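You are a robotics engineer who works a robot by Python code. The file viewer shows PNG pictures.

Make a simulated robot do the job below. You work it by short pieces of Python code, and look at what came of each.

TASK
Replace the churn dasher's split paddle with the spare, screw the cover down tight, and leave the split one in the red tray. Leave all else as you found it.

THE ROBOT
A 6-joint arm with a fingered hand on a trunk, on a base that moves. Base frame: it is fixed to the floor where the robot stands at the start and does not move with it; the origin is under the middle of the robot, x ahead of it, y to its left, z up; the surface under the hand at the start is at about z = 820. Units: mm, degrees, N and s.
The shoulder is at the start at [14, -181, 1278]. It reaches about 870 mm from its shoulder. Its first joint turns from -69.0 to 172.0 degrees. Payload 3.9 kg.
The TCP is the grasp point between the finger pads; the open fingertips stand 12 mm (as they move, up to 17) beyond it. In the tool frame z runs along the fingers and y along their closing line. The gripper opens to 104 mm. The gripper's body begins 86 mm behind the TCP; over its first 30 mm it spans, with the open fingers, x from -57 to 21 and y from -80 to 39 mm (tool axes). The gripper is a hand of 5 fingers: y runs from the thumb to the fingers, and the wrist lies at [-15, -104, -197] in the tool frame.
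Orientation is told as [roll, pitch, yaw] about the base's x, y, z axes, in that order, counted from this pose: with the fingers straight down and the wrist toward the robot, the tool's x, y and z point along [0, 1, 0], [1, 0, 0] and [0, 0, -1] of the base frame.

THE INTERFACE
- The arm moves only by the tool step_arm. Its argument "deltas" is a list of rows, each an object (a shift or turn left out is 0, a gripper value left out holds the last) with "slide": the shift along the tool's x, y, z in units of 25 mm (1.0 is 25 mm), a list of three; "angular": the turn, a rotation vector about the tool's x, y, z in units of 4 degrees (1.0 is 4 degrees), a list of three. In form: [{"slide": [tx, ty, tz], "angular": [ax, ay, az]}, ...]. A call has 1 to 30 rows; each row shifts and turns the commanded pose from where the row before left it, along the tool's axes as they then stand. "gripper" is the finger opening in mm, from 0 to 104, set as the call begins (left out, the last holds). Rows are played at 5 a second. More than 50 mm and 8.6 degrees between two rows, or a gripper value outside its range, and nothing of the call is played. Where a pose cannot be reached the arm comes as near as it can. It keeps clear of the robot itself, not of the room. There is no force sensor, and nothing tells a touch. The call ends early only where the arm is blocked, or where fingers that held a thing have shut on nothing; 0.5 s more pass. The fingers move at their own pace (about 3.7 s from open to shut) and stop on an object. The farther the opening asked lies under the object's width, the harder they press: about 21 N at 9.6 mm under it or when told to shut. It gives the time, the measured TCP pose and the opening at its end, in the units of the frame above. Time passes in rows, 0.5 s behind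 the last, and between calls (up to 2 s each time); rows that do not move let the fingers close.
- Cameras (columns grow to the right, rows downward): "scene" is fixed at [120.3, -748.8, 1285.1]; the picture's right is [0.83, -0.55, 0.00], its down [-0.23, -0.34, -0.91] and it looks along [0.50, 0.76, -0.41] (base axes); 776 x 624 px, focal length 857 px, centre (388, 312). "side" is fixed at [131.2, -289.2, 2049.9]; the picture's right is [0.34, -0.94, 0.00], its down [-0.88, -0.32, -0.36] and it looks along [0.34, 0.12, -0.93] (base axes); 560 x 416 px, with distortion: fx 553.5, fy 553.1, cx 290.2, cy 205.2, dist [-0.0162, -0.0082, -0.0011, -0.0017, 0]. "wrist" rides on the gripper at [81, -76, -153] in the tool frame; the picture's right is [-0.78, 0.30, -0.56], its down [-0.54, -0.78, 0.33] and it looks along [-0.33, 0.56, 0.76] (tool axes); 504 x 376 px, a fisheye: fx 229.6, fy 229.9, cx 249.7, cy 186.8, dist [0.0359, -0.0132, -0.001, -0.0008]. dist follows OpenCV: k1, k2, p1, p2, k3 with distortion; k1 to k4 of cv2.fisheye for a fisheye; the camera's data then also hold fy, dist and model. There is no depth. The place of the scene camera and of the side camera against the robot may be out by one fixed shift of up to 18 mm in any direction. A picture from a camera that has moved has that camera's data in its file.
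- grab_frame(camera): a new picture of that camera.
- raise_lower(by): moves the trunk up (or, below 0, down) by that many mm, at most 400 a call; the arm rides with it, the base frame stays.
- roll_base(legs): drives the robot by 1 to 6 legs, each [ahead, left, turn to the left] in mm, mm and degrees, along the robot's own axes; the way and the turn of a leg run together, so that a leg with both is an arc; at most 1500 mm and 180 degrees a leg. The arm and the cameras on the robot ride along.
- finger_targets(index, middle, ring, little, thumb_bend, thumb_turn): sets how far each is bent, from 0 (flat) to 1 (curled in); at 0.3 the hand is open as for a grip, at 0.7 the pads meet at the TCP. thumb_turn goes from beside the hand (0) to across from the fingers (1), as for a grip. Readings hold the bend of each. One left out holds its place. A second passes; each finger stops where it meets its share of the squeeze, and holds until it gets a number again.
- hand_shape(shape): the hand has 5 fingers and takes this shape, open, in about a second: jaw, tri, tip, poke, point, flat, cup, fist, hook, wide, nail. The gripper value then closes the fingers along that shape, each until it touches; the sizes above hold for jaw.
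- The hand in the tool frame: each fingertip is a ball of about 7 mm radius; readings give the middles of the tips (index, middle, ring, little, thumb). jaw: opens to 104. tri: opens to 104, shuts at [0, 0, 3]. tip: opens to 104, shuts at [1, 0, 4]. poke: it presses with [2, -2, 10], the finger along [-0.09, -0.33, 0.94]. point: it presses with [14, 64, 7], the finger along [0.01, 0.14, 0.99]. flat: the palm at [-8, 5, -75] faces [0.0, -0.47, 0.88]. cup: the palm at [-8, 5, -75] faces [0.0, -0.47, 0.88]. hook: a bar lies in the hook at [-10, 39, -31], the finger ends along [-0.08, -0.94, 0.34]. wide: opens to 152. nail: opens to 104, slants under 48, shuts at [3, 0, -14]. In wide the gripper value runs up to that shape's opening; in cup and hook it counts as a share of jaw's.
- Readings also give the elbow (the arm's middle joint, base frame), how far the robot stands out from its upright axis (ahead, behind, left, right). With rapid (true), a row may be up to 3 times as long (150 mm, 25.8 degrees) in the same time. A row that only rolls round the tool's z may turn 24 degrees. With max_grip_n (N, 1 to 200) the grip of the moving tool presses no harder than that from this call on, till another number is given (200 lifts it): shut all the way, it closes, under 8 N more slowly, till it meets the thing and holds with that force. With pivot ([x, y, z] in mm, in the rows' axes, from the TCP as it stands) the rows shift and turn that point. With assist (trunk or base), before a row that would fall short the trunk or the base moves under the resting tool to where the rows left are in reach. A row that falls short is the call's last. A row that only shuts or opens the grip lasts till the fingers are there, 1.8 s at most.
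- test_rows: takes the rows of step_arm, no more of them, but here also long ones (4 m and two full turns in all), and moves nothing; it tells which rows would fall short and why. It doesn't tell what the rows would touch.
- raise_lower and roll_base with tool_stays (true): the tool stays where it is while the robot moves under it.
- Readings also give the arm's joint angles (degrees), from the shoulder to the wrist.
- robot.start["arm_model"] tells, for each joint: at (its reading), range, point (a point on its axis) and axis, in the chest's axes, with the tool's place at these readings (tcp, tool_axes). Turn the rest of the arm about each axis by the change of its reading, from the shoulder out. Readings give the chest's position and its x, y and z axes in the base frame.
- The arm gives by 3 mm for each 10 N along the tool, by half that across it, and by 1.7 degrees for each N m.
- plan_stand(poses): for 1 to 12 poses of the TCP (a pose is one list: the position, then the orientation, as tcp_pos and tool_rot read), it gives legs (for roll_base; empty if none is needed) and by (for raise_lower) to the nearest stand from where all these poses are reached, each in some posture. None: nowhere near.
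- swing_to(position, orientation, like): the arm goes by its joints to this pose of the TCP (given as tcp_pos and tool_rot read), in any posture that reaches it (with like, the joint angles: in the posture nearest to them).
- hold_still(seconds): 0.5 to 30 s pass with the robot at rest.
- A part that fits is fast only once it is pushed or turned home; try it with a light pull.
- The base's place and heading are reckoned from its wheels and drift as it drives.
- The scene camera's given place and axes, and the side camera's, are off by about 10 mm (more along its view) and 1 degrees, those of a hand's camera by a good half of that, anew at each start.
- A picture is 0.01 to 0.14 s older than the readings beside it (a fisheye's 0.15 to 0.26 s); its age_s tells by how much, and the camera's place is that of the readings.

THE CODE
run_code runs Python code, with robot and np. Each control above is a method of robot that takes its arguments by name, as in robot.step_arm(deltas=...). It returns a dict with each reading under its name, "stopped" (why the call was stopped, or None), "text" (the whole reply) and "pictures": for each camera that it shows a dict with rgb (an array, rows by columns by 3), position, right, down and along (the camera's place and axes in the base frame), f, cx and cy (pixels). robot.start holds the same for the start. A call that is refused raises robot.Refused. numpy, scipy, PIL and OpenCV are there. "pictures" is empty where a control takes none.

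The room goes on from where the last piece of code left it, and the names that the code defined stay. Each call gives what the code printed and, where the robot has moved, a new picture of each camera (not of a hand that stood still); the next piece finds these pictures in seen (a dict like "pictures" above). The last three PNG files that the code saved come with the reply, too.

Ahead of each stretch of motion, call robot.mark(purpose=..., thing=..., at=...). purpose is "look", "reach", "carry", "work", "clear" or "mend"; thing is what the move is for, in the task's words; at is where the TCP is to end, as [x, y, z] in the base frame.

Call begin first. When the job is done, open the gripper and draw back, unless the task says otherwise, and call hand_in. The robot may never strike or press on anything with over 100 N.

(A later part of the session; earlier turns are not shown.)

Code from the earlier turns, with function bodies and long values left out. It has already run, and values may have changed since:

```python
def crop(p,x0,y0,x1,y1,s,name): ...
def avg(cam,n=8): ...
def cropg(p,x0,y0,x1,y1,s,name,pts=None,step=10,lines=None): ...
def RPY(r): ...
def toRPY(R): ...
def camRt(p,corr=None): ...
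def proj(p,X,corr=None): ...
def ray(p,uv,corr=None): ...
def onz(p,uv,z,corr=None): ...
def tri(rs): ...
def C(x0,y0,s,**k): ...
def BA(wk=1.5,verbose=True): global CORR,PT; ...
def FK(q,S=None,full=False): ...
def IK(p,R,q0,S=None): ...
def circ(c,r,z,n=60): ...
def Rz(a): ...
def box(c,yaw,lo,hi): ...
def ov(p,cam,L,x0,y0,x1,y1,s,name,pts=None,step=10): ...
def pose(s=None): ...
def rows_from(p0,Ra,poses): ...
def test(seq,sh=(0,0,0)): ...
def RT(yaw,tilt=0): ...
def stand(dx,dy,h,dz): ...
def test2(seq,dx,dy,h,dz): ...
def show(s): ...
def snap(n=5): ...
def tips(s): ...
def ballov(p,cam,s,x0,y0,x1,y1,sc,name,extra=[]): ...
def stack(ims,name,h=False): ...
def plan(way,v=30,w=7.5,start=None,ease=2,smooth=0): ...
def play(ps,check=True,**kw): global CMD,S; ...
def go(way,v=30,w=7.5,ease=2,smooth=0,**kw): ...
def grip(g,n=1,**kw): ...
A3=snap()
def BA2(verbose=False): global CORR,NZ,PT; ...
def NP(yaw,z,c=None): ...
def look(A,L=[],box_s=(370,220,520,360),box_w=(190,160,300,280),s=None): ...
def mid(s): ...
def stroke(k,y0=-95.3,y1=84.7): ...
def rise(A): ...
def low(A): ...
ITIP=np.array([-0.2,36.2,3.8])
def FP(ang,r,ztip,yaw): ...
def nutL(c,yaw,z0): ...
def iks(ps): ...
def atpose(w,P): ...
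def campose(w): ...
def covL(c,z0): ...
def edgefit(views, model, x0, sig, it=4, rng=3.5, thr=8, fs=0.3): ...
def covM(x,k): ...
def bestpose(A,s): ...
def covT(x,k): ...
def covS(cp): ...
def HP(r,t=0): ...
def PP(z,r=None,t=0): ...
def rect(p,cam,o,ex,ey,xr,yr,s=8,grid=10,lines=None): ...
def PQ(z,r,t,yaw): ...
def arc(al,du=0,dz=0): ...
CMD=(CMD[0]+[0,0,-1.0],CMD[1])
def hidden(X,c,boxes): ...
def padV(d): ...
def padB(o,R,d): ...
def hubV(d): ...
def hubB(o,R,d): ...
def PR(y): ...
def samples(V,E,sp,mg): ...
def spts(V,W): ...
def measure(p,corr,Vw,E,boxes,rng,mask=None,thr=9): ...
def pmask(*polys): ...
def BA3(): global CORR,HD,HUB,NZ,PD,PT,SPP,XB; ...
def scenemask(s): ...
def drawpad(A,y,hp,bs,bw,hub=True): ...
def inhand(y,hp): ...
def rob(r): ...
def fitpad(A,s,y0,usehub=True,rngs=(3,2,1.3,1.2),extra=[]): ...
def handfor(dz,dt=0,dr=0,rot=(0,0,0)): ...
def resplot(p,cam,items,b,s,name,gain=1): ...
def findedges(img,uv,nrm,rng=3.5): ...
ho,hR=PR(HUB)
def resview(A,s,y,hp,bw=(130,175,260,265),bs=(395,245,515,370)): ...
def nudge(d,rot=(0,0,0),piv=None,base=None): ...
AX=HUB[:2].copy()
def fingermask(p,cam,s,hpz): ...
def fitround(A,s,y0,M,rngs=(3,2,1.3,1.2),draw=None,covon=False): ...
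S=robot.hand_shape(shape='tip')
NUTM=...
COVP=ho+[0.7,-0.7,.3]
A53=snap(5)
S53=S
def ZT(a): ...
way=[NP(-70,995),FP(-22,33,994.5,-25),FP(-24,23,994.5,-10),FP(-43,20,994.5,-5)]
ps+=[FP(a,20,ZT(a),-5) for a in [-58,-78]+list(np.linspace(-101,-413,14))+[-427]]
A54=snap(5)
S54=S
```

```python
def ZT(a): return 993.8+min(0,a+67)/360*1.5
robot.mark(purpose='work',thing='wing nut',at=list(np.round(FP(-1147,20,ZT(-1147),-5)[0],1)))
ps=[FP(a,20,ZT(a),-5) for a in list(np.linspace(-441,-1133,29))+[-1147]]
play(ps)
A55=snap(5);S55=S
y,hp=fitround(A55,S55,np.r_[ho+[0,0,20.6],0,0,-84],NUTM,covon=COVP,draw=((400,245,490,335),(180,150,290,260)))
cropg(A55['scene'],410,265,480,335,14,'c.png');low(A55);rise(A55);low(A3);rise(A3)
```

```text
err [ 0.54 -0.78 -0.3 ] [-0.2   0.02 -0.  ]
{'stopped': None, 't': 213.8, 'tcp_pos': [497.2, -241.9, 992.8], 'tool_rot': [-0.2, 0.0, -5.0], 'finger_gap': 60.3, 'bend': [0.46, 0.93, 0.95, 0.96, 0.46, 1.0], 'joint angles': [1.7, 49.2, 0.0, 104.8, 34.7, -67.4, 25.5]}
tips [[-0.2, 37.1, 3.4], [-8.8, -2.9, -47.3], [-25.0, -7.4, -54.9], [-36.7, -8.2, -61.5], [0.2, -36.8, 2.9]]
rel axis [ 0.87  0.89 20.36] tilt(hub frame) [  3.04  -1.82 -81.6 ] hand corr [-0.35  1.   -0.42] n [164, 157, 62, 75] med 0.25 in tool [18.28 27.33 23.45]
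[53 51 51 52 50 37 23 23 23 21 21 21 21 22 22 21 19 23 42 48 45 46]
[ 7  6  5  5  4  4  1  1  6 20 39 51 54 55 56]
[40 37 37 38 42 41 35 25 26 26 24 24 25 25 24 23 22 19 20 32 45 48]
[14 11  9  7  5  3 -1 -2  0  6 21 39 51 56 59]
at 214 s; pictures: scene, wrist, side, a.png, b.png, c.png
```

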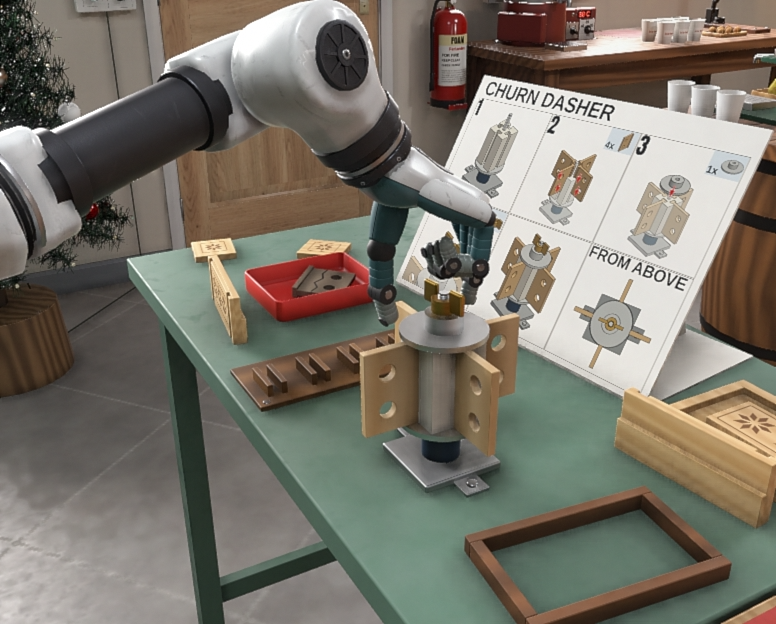

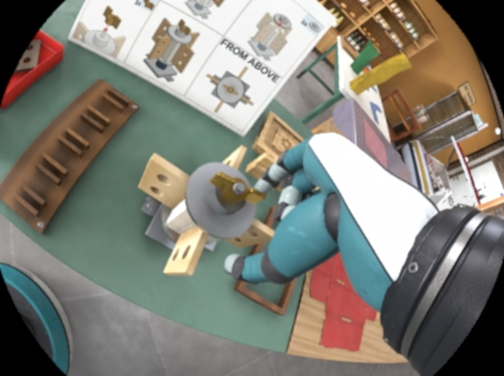

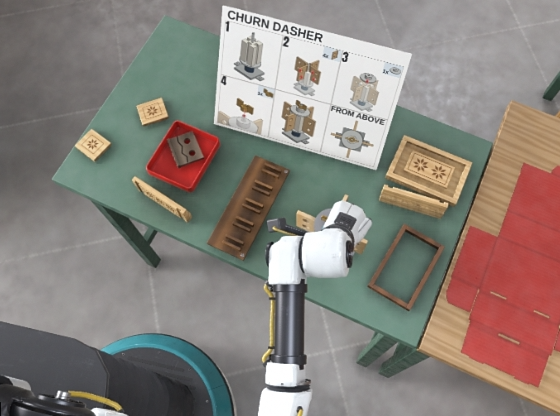

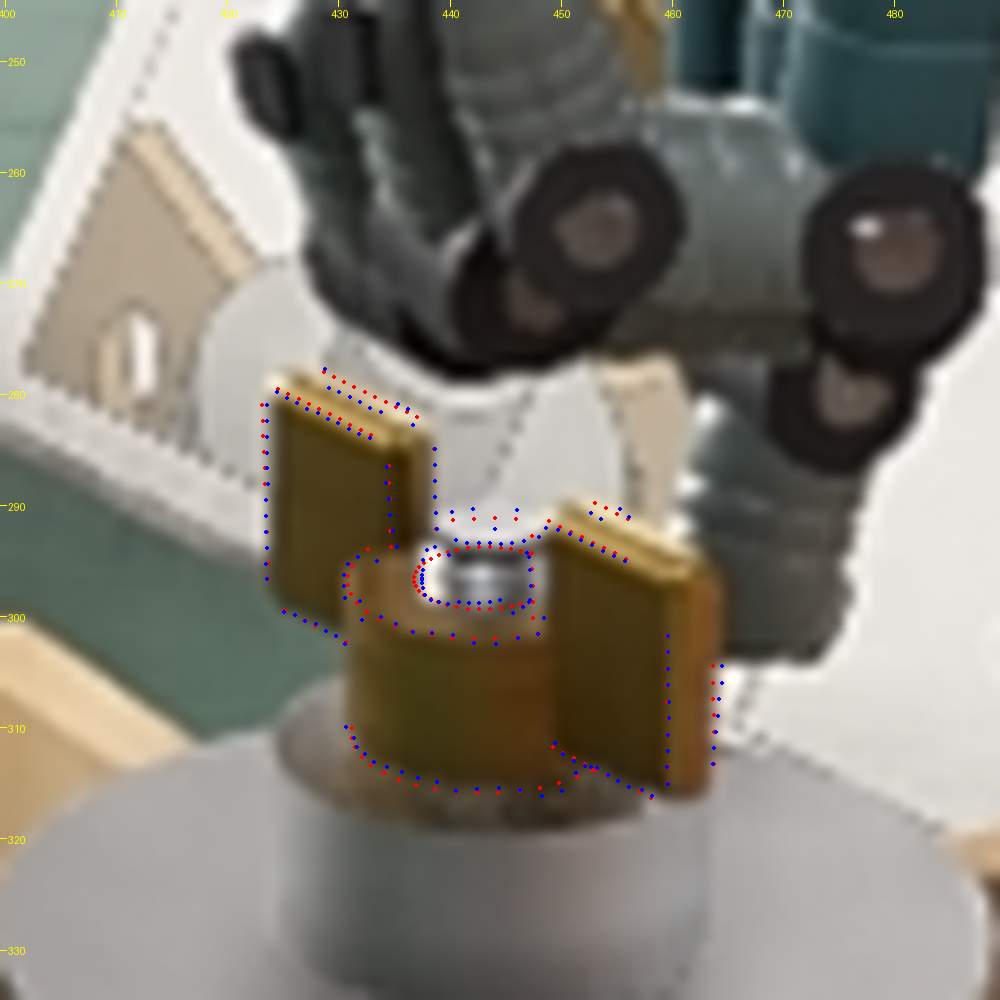

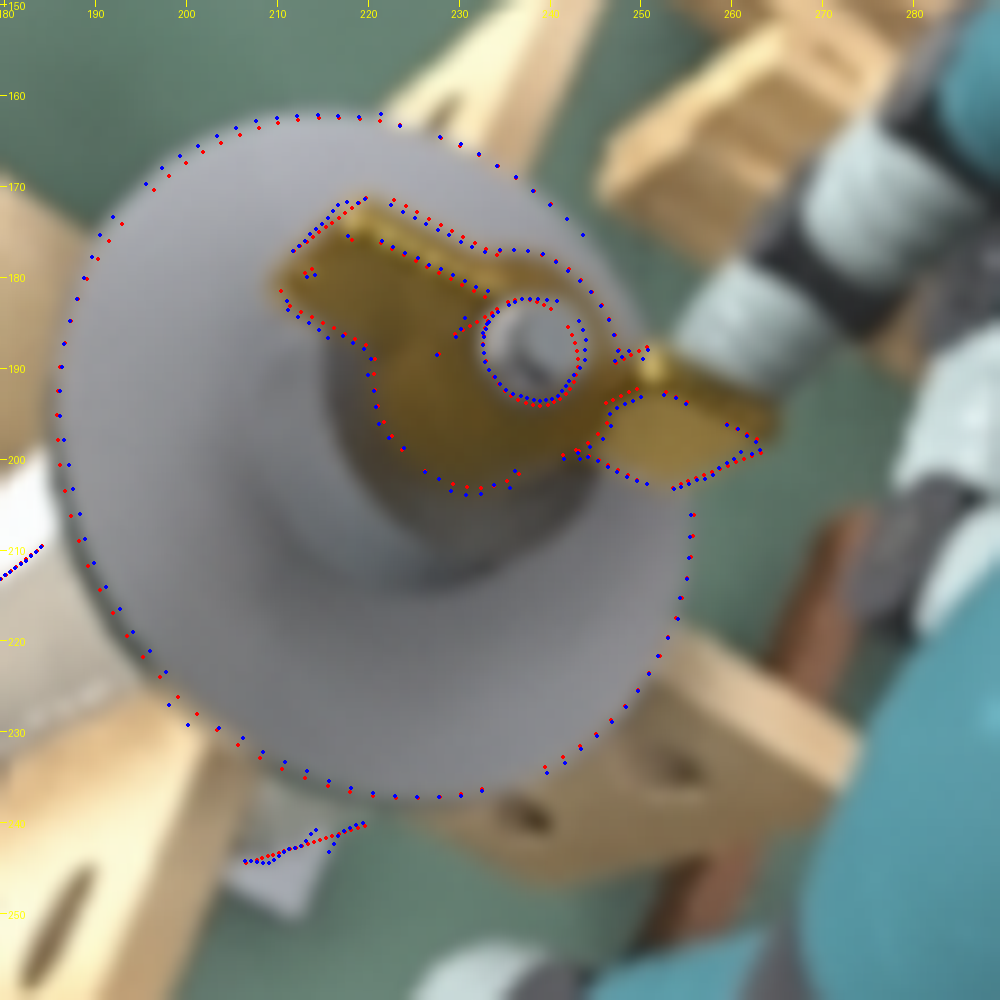

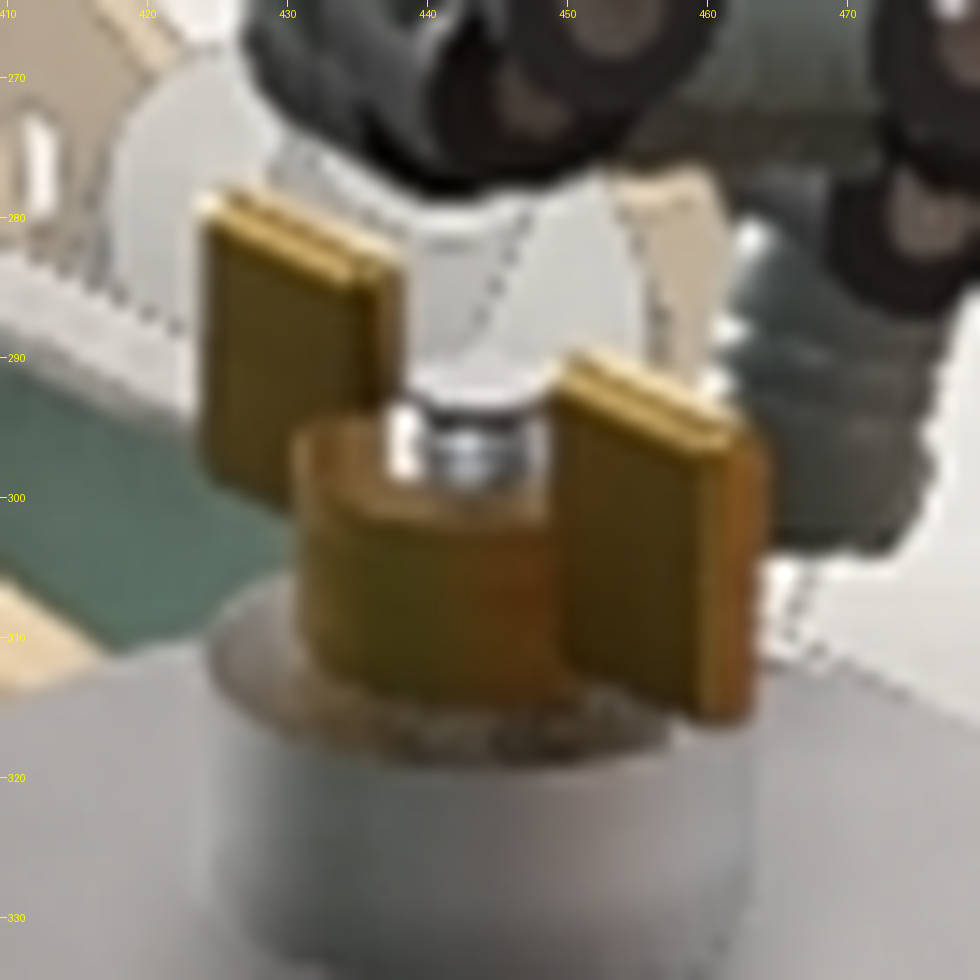

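```python
angs=np.r_[-1156,np.linspace(-1172,-1321,10),-1331];yaws=np.r_[0,np.linspace(8,80,10),85]
robot.mark(purpose='work',thing='wing nut',at=list(np.round(FP(angs[-1],20,ZT(angs[-1]),85)[0],1)))
play([FP(a,20,ZT(a),w_) for a,w_ in zip(angs,yaws)])
A56=snap(5);S56=S
y,hp=fitround(A56,S56,np.r_[ho+[0,0,19.8],0,0,92],NUTM,covon=COVP,draw=((400,245,490,335),(190,150,300,260)))
cropg(A56['scene'],410,265,480,335,14,'c.png');low(A56);rise(A56)
```

```text
err [ 0.58 -0.    0.07] [-0.01 -0.1   0.3 ]
{'stopped': None, 't': 217.1, 'tcp_pos': [515.6, -243.2, 992.4], 'tool_rot': [-0.1, 0.0, 85.3], 'finger_gap': 60.8, 'bend': [0.45, 0.93, 0.95, 0.96, 0.47, 1.0], 'joint angles': [44.2, 39.5, 0.0, 52.8, 65.8, -106.6, -91.0]}
tips [[0.0, 39.3, 4.3], [-8.8, -2.9, -47.3], [-25.0, -7.4, -54.9], [-36.7, -8.2, -61.5], [0.2, -36.8, 2.9]]
rel axis [-0.66 -0.57 20.14] tilt(hub frame) [ 0.81 -2.46 92.18] hand corr [-0.03  0.35 -0.58] n [156, 152, 11, 50] med 0.26 in tool [-7.45 17.32 23.13]
[ 6  8  9  8  5 10 31 31 29 26 24 25 26 27 27 27 24 21 26 40 44 45]
[11 10  8  7  6  3  0 -2 -1  3 12 26 40 53 62]
at 217 s; pictures: scene, wrist, side, a.png, b.png, c.png
```

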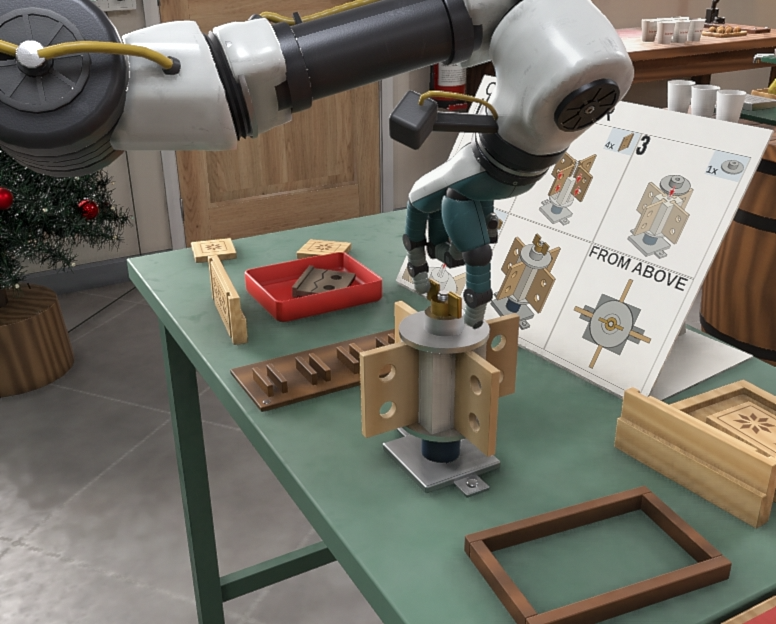

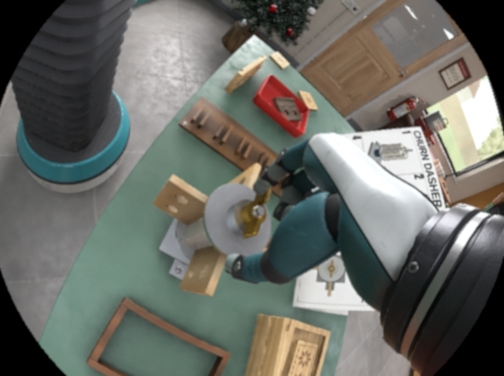

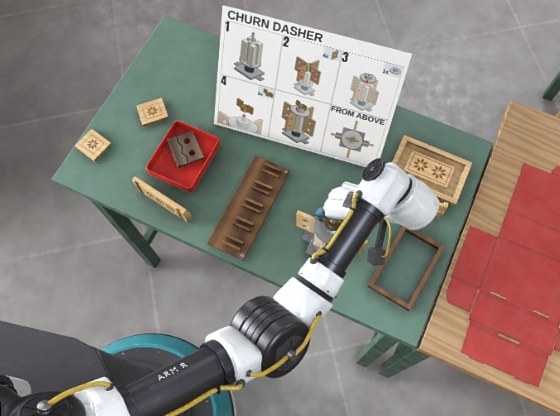

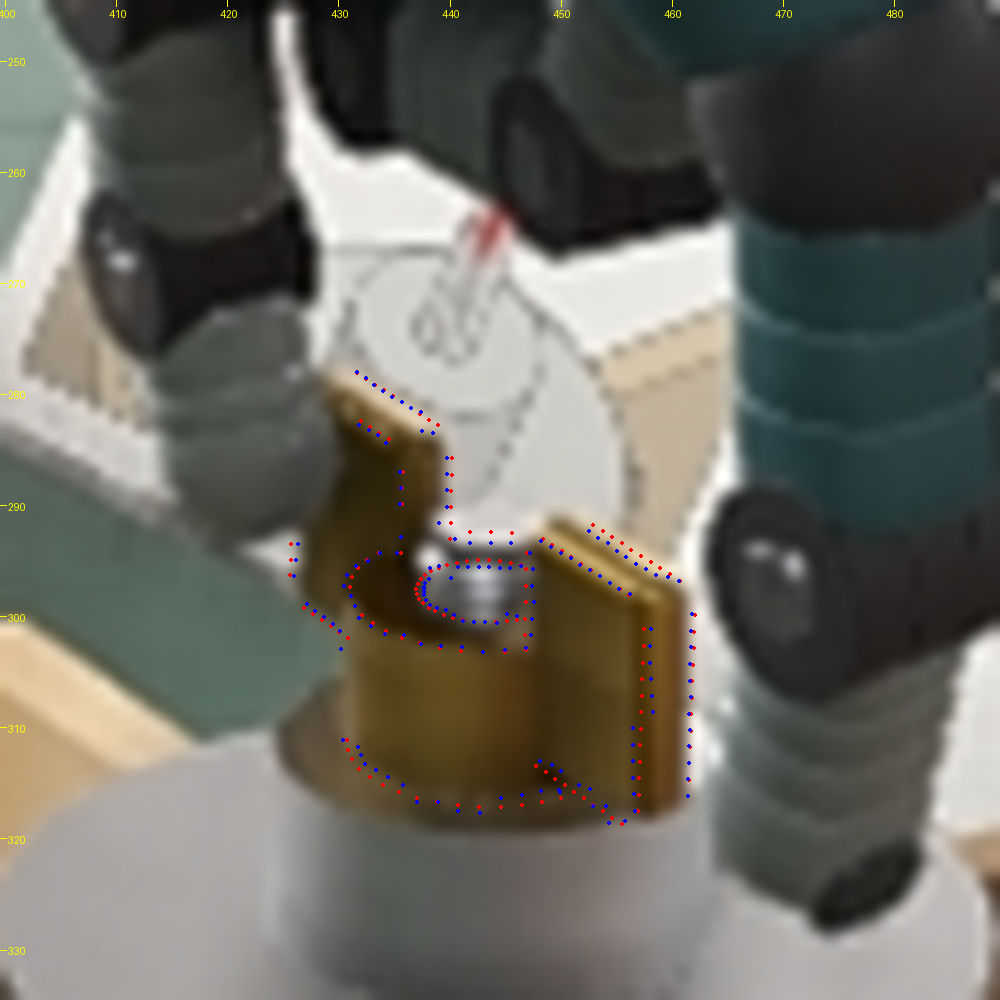

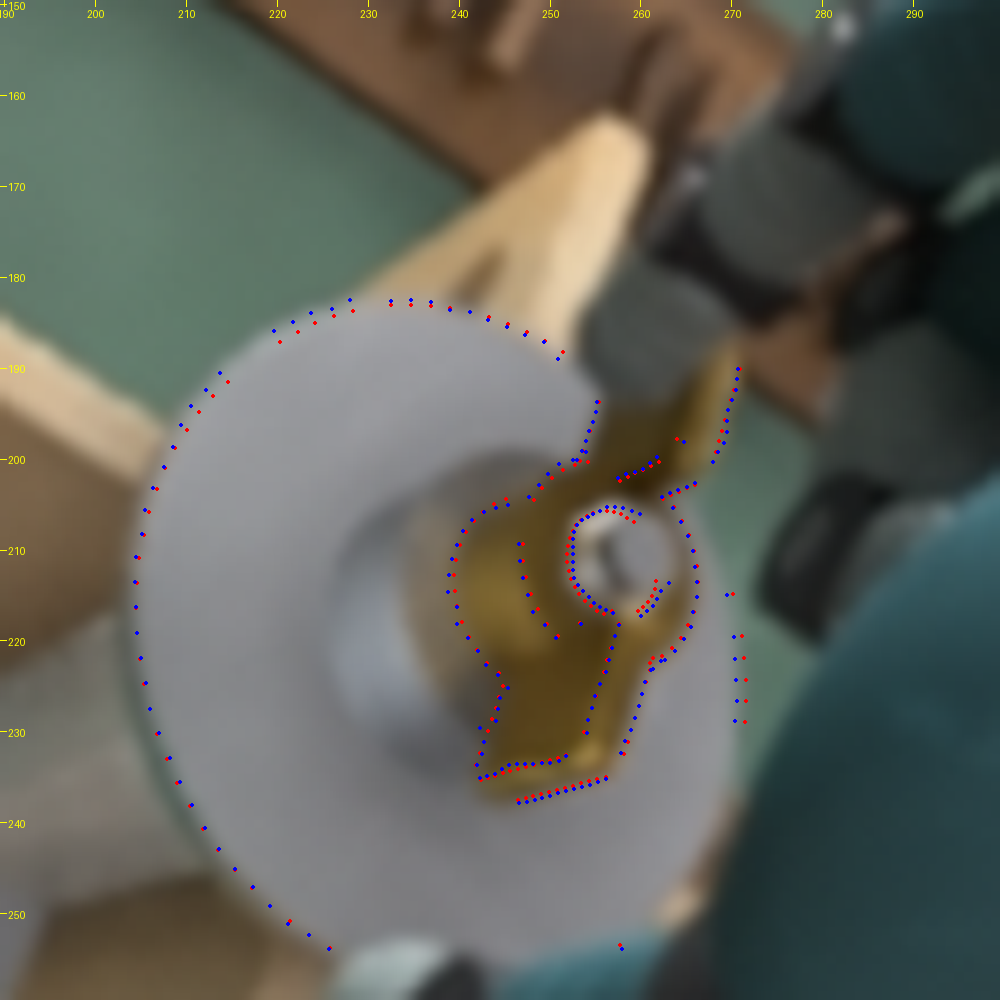

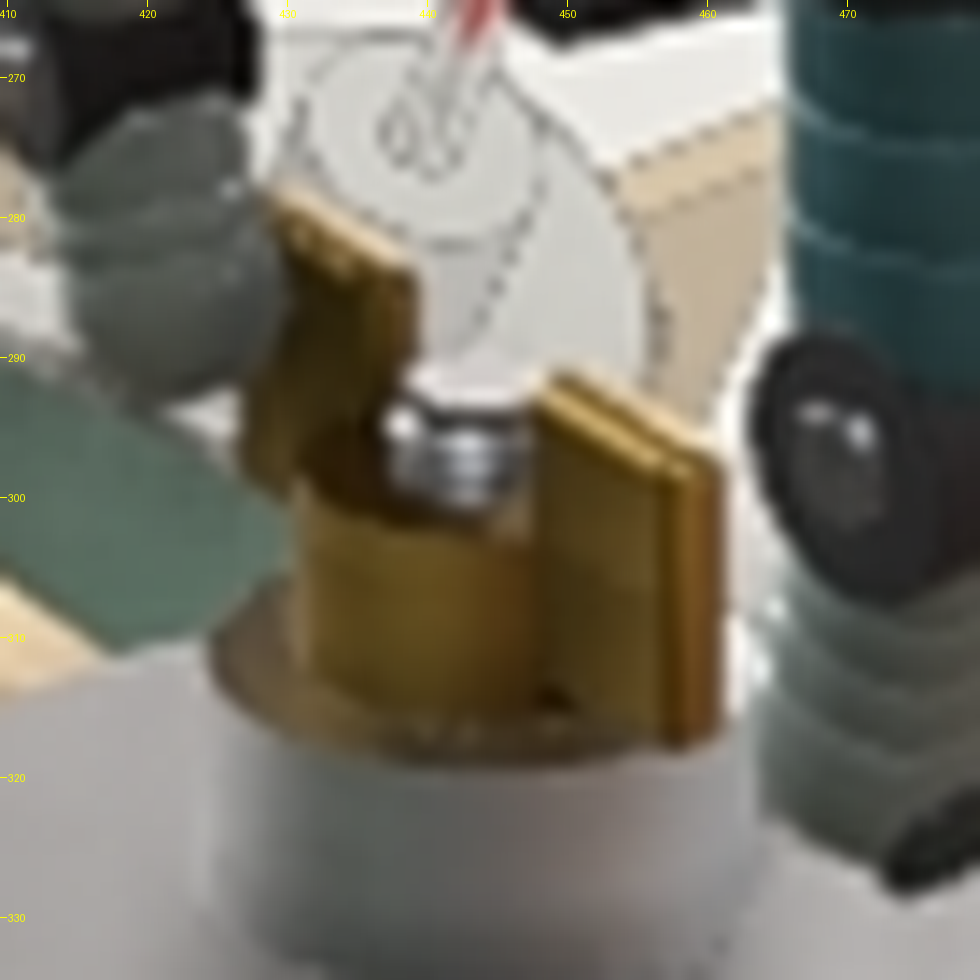

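```python
OFF=np.array([0,-0.4,0.])
T=NP(87,988.3)
robot.mark(purpose='reach',thing='wing nut',at=list(np.round(T[0],1)))
go([(np.array([515.8,-229.5,990]),RT(87)),T],v=6,w=5,ease=1,smooth=.6)
A57=snap(4);S57=S
y,hp=fitround(A57,S57,np.r_[ho+[0,0,19.8],0,0,92],NUTM,covon=COVP,draw=((400,245,490,335),(180,175,280,280)))
```

```text
err [ 0.69 -0.23 -0.4 ] [-0.32 -0.38  0.  ]
{'stopped': None, 't': 219.3, 'tcp_pos': [525.6, -225.9, 987.9], 'tool_rot': [-0.4, 0.3, 87.0], 'finger_gap': 59.4, 'bend': [0.47, 0.93, 0.95, 0.96, 0.46, 1.0], 'joint angles': [45.6, 37.0, 0.0, 51.8, 63.1, -106.6, -92.2]}
tips [[-0.4, 36.0, 3.4], [-8.8, -2.9, -47.3], [-25.0, -7.4, -54.9], [-36.7, -8.2, -61.5], [0.2, -36.8, 2.9]]
rel axis [-0.24 -0.39 19.62] tilt(hub frame) [-1.27 -1.44 91.03] hand corr [-0.2   0.55 -0.38] n [147, 174, 8, 57] med 0.26 in tool [ 0.71 -0.08 19.19]
at 219 s; pictures: scene, wrist, side, a.png, b.png
```

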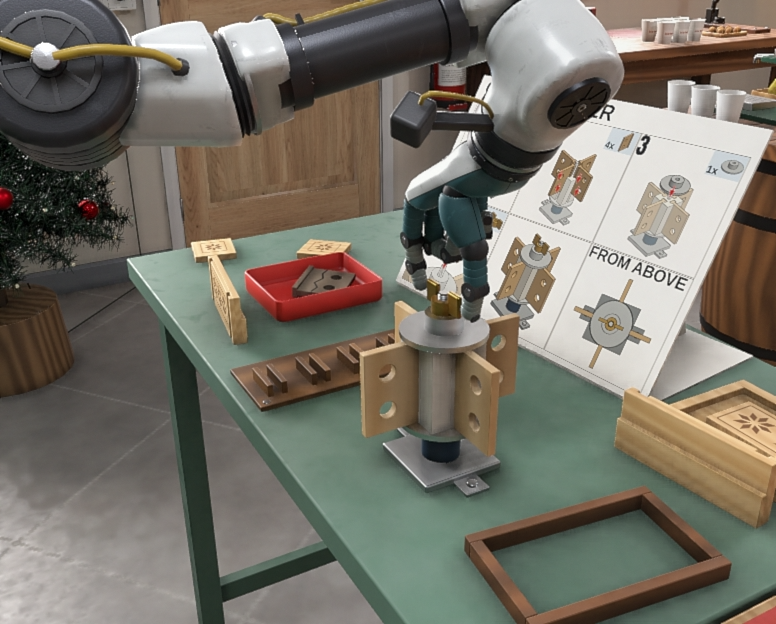

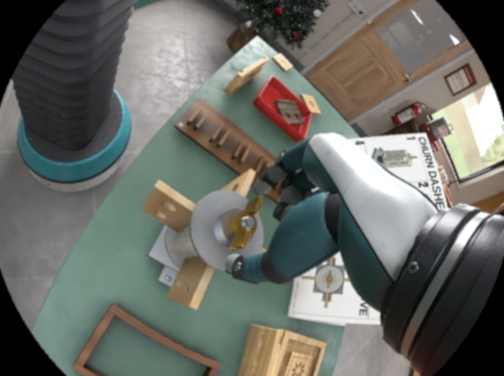

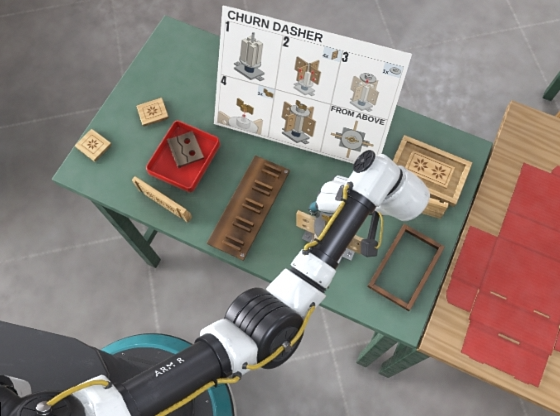

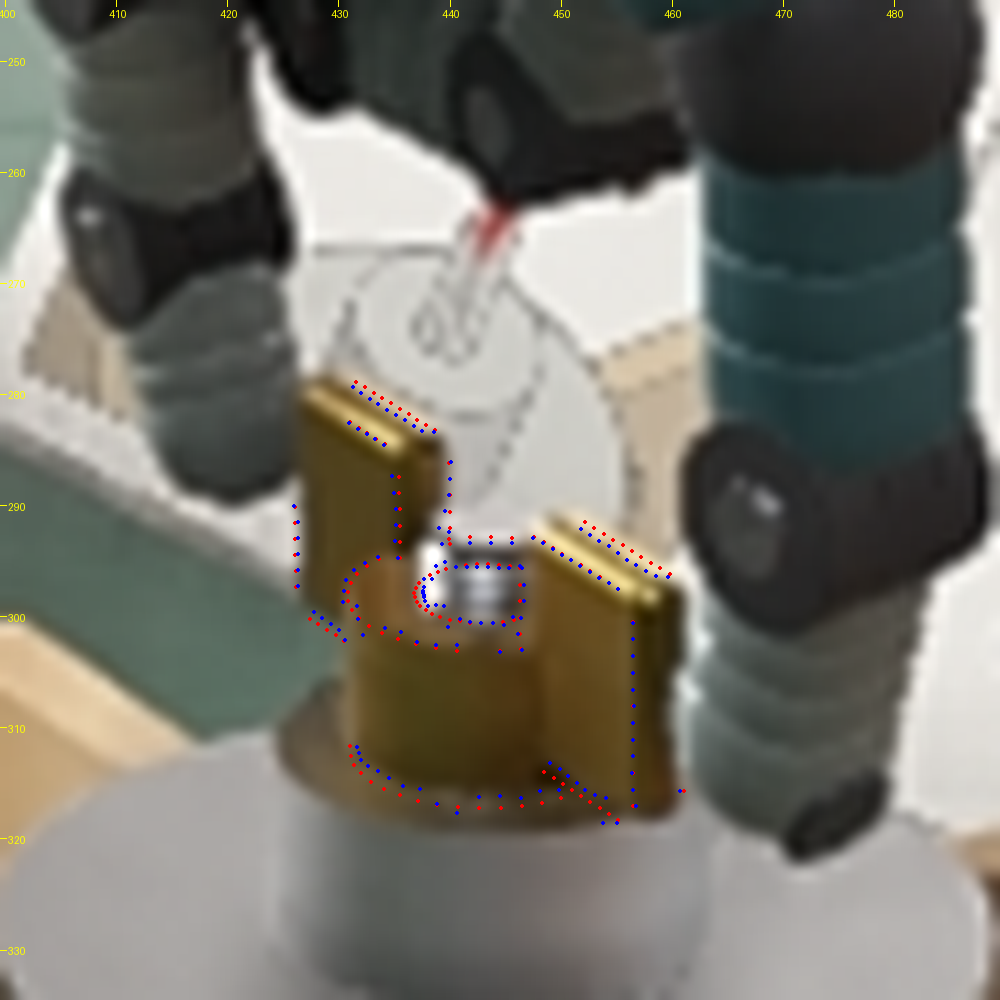

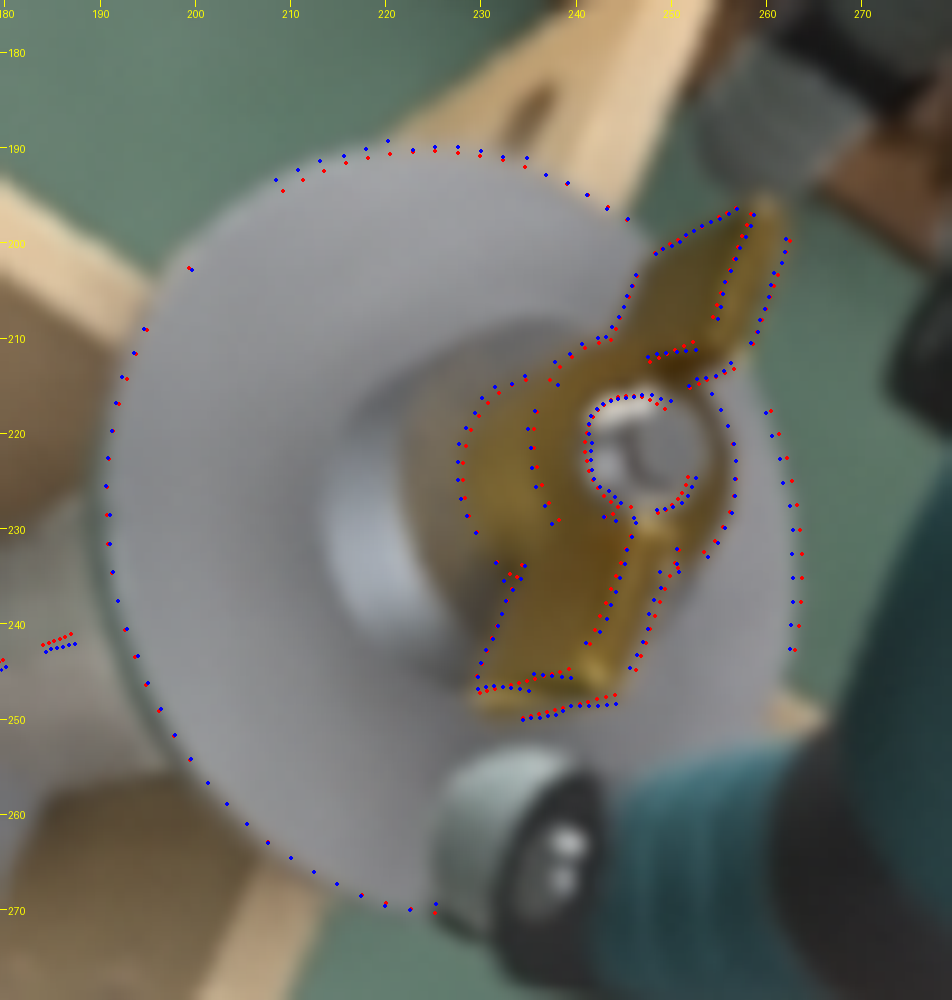

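```python
robot.mark(purpose='work',thing='wing nut',at=list(np.round(NP(57,988.2)[0],1)))
grip(30,6)
go([NP(57,988.2)],v=3,w=4,ease=2)
A58=snap(4);S58=S
y,hp=fitround(A58,S58,np.r_[ho+[0,0,19.6],0,0,66],NUTM,covon=COVP,draw=((400,245,490,335),(180,175,280,280)))
cropg(A58['scene'],410,265,480,335,14,'c.png');low(A58);rise(A58)
```

```text
err [ 0.79  0.17 -0.6 ] [-0.21 -0.19  0.  ]
{'stopped': None, 't': 221.2, 'tcp_pos': [525.7, -225.5, 987.7], 'tool_rot': [-0.2, 0.2, 87.0], 'finger_gap': 40.2, 'bend': [0.53, 1.0, 1.0, 1.0, 0.55, 1.0], 'joint angles': [45.8, 36.9, 0.0, 51.5, 63.0, -106.6, -92.3]}
tips [[0.1, 27.4, 3.9], [-9.5, -3.4, -57.6], [-24.8, -5.6, -65.1], [-37.2, -5.3, -70.1], [-0.1, -30.3, 2.5]]
err [-0.5   1.33 -1.9 ] [-0.08 -0.31  0.4 ]
{'stopped': None, 't': 223.5, 'tcp_pos': [524.6, -224.4, 986.3], 'tool_rot': [-0.3, -0.1, 57.4], 'finger_gap': 39.9, 'bend': [0.53, 1.0, 1.0, 1.0, 0.58, 1.0], 'joint angles': [27.1, 44.5, 0.0, 75.9, 71.8, -86.3, -56.4]}
tips [[0.1, 27.4, 3.9], [-8.6, -1.8, -59.0], [-24.6, -4.0, -64.3], [-37.2, -5.3, -70.1], [-0.9, -29.8, 2.7]]
rel axis [-0.19 -0.56 20.5 ] tilt(hub frame) [-1.43 -2.16 63.32] hand corr [-0.34 -0.37 -0.12] n [20, 131, 54, 61] med 0.22 in tool [-0.3  -0.99 17.47]
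[39 37 34 33 32 29 31 24 23 23 21 21 22 22 22 21 19 17 26 58 65 60]
[-2  1  2  2  3  3  3  4  4  4  3  3  2  2  2]
at 223 s; pictures: scene, wrist, side, a.png, b.png, c.png
```

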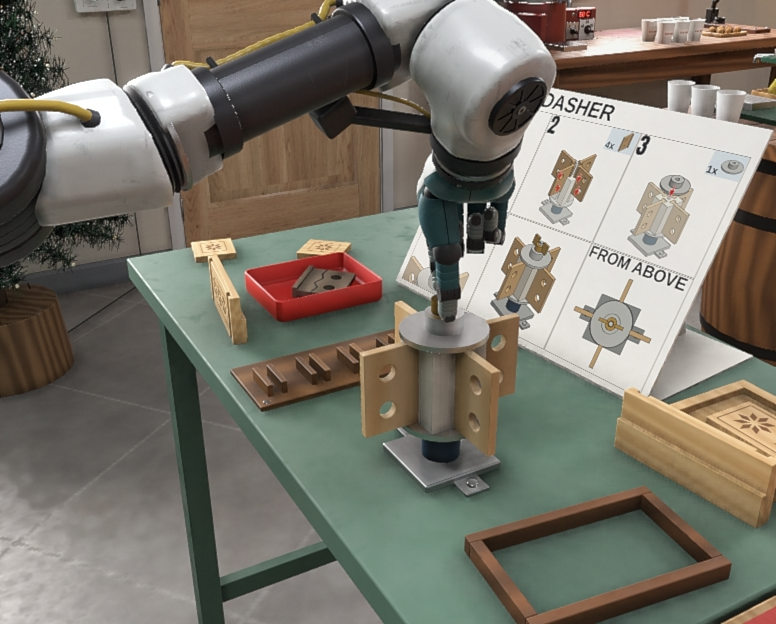

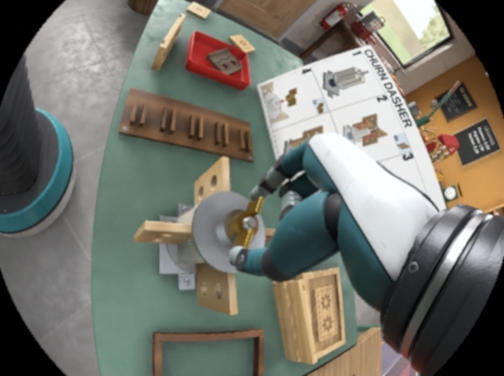

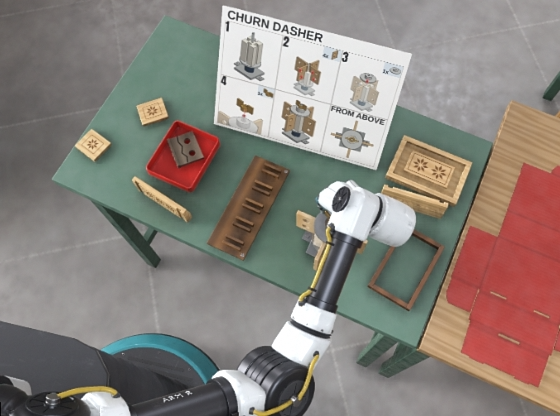

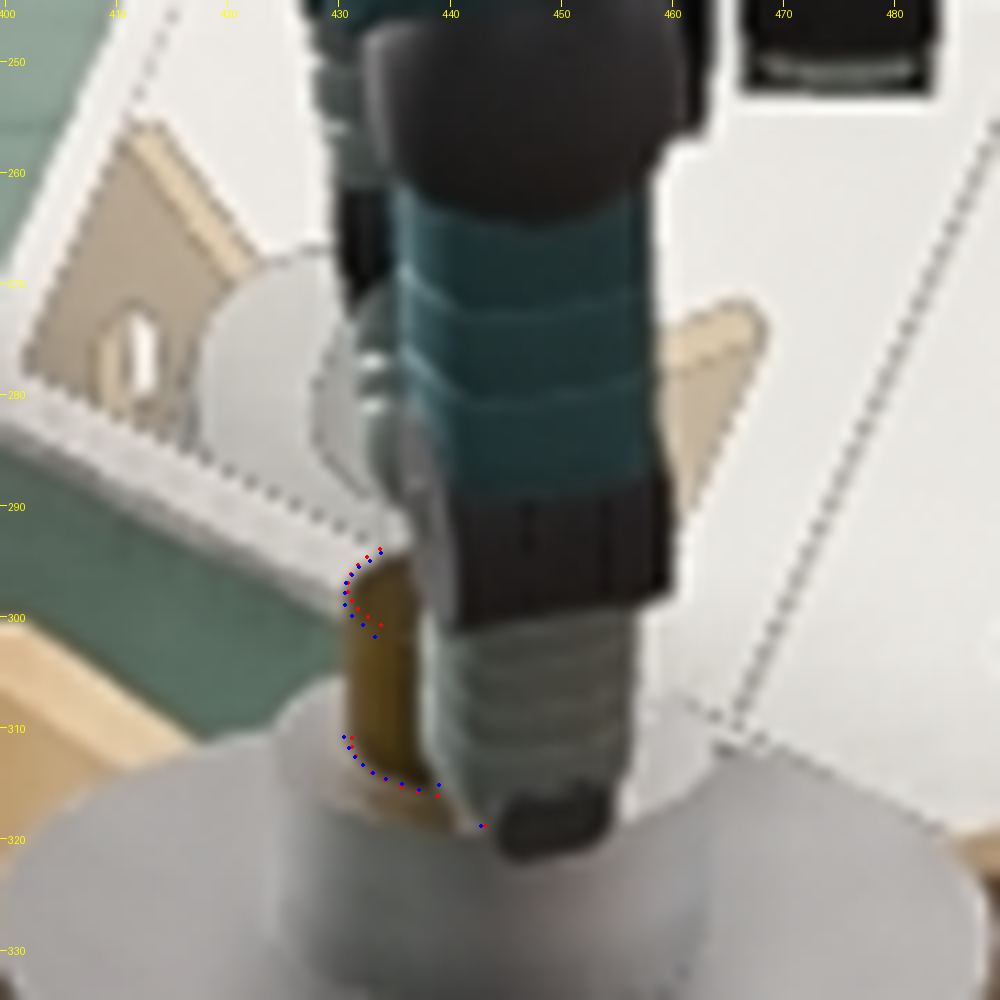

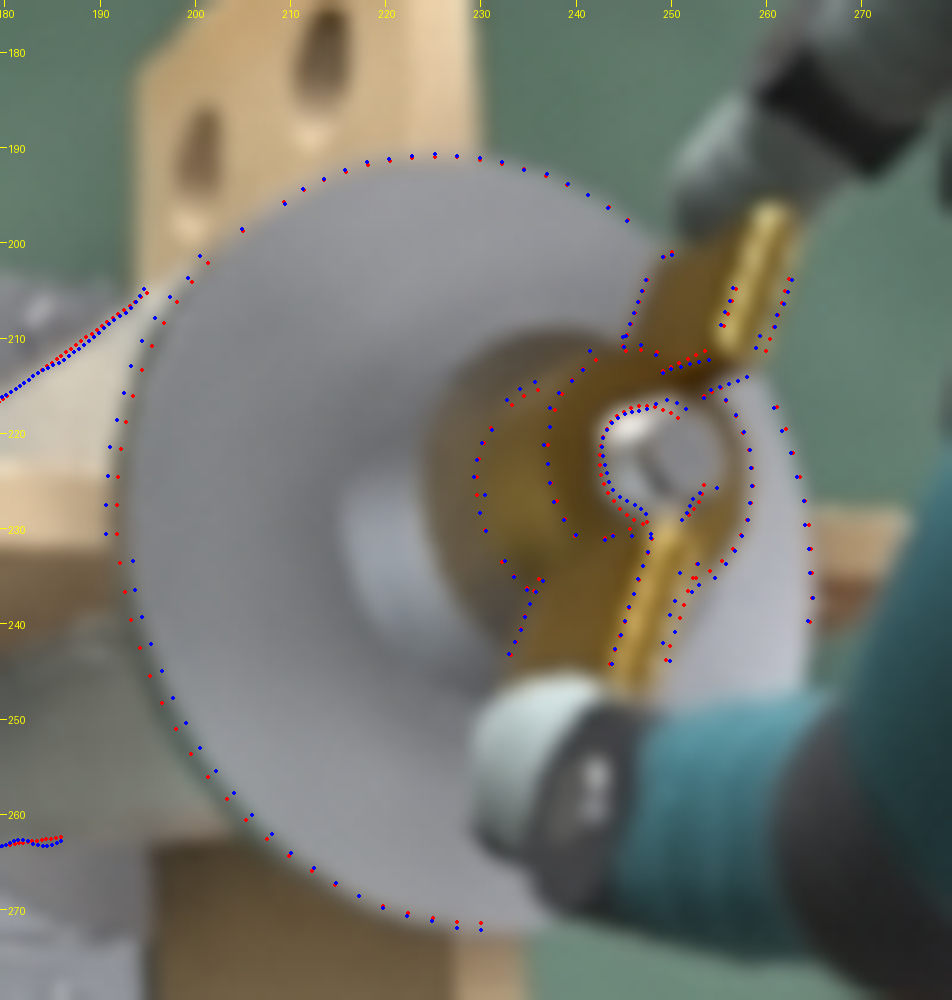

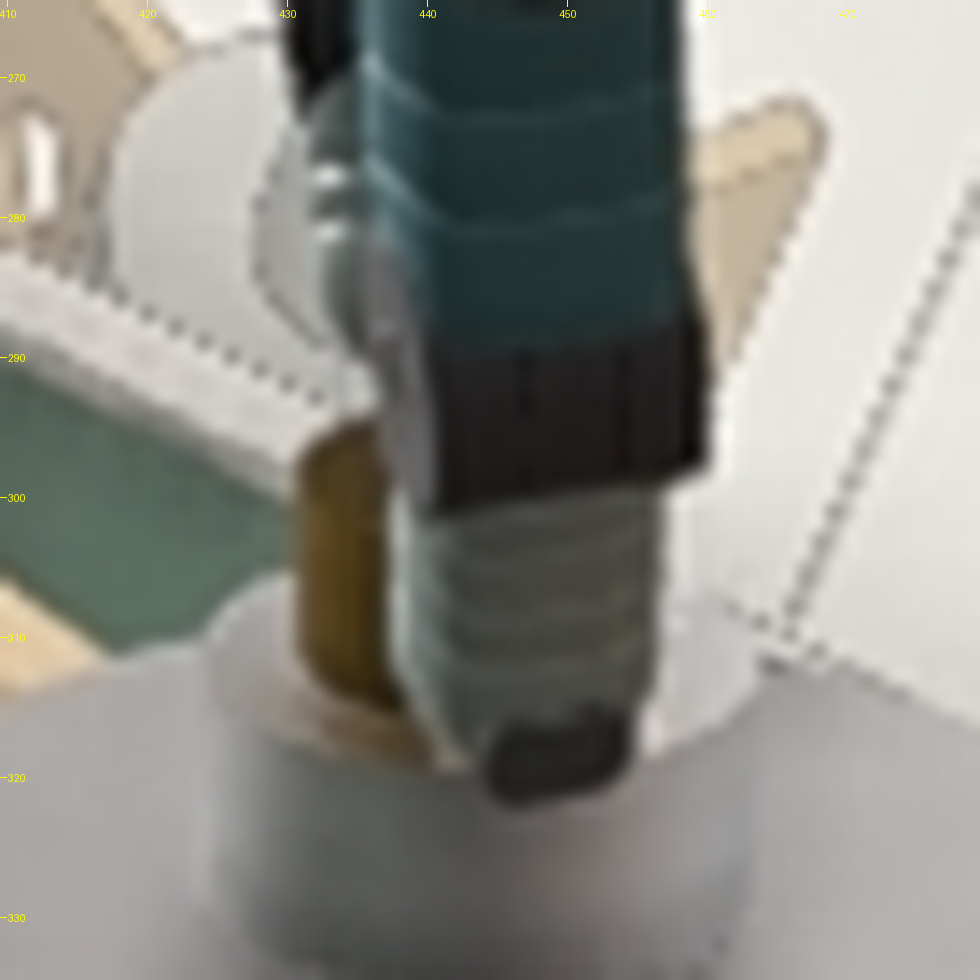

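```python
go([NP(22,988.1)],v=3,w=4,ease=2)
A59=snap(4);S59=S
y,hp=fitround(A59,S59,np.r_[ho+[0,0,19.6],0,0,31],NUTM,covon=COVP,draw=((400,245,490,335),(180,175,280,280)))
cropg(A59['scene'],410,265,480,335,14,'c.png');low(A59);rise(A59)
```

```text
err [-0.46  1.31 -1.8 ] [-0.02 -0.22  0.1 ]
{'stopped': None, 't': 225.9, 'tcp_pos': [524.8, -224.6, 986.3], 'tool_rot': [-0.1, -0.2, 22.1], 'finger_gap': 39.8, 'bend': [0.53, 1.0, 1.0, 1.0, 0.55, 1.0], 'joint angles': [12.1, 47.1, 0.0, 94.0, 55.0, -68.3, -12.0]}
tips [[0.3, 29.1, 4.0], [-8.6, -1.8, -59.0], [-24.5, -3.8, -65.1], [-37.2, -5.3, -70.1], [-0.5, -30.4, 3.5]]
rel axis [-0.65 -0.94 20.16] tilt(hub frame) [ 0.52  1.47 27.  ] hand corr [ 0.67 -1.3  -0.53] n [102, 129, 63, 64] med 0.28 in tool [ 0.53 -1.25 17.4 ]
[61 30 27 31 33 36 37 41 45 48 51 49 47 49 50 41 33 30 35 36 36 35]
[ 8 10 14 21 26 26 22 19 20 24 32 43 50 53 55]
at 226 s; pictures: scene, wrist, side, a.png, b.png, c.png
```

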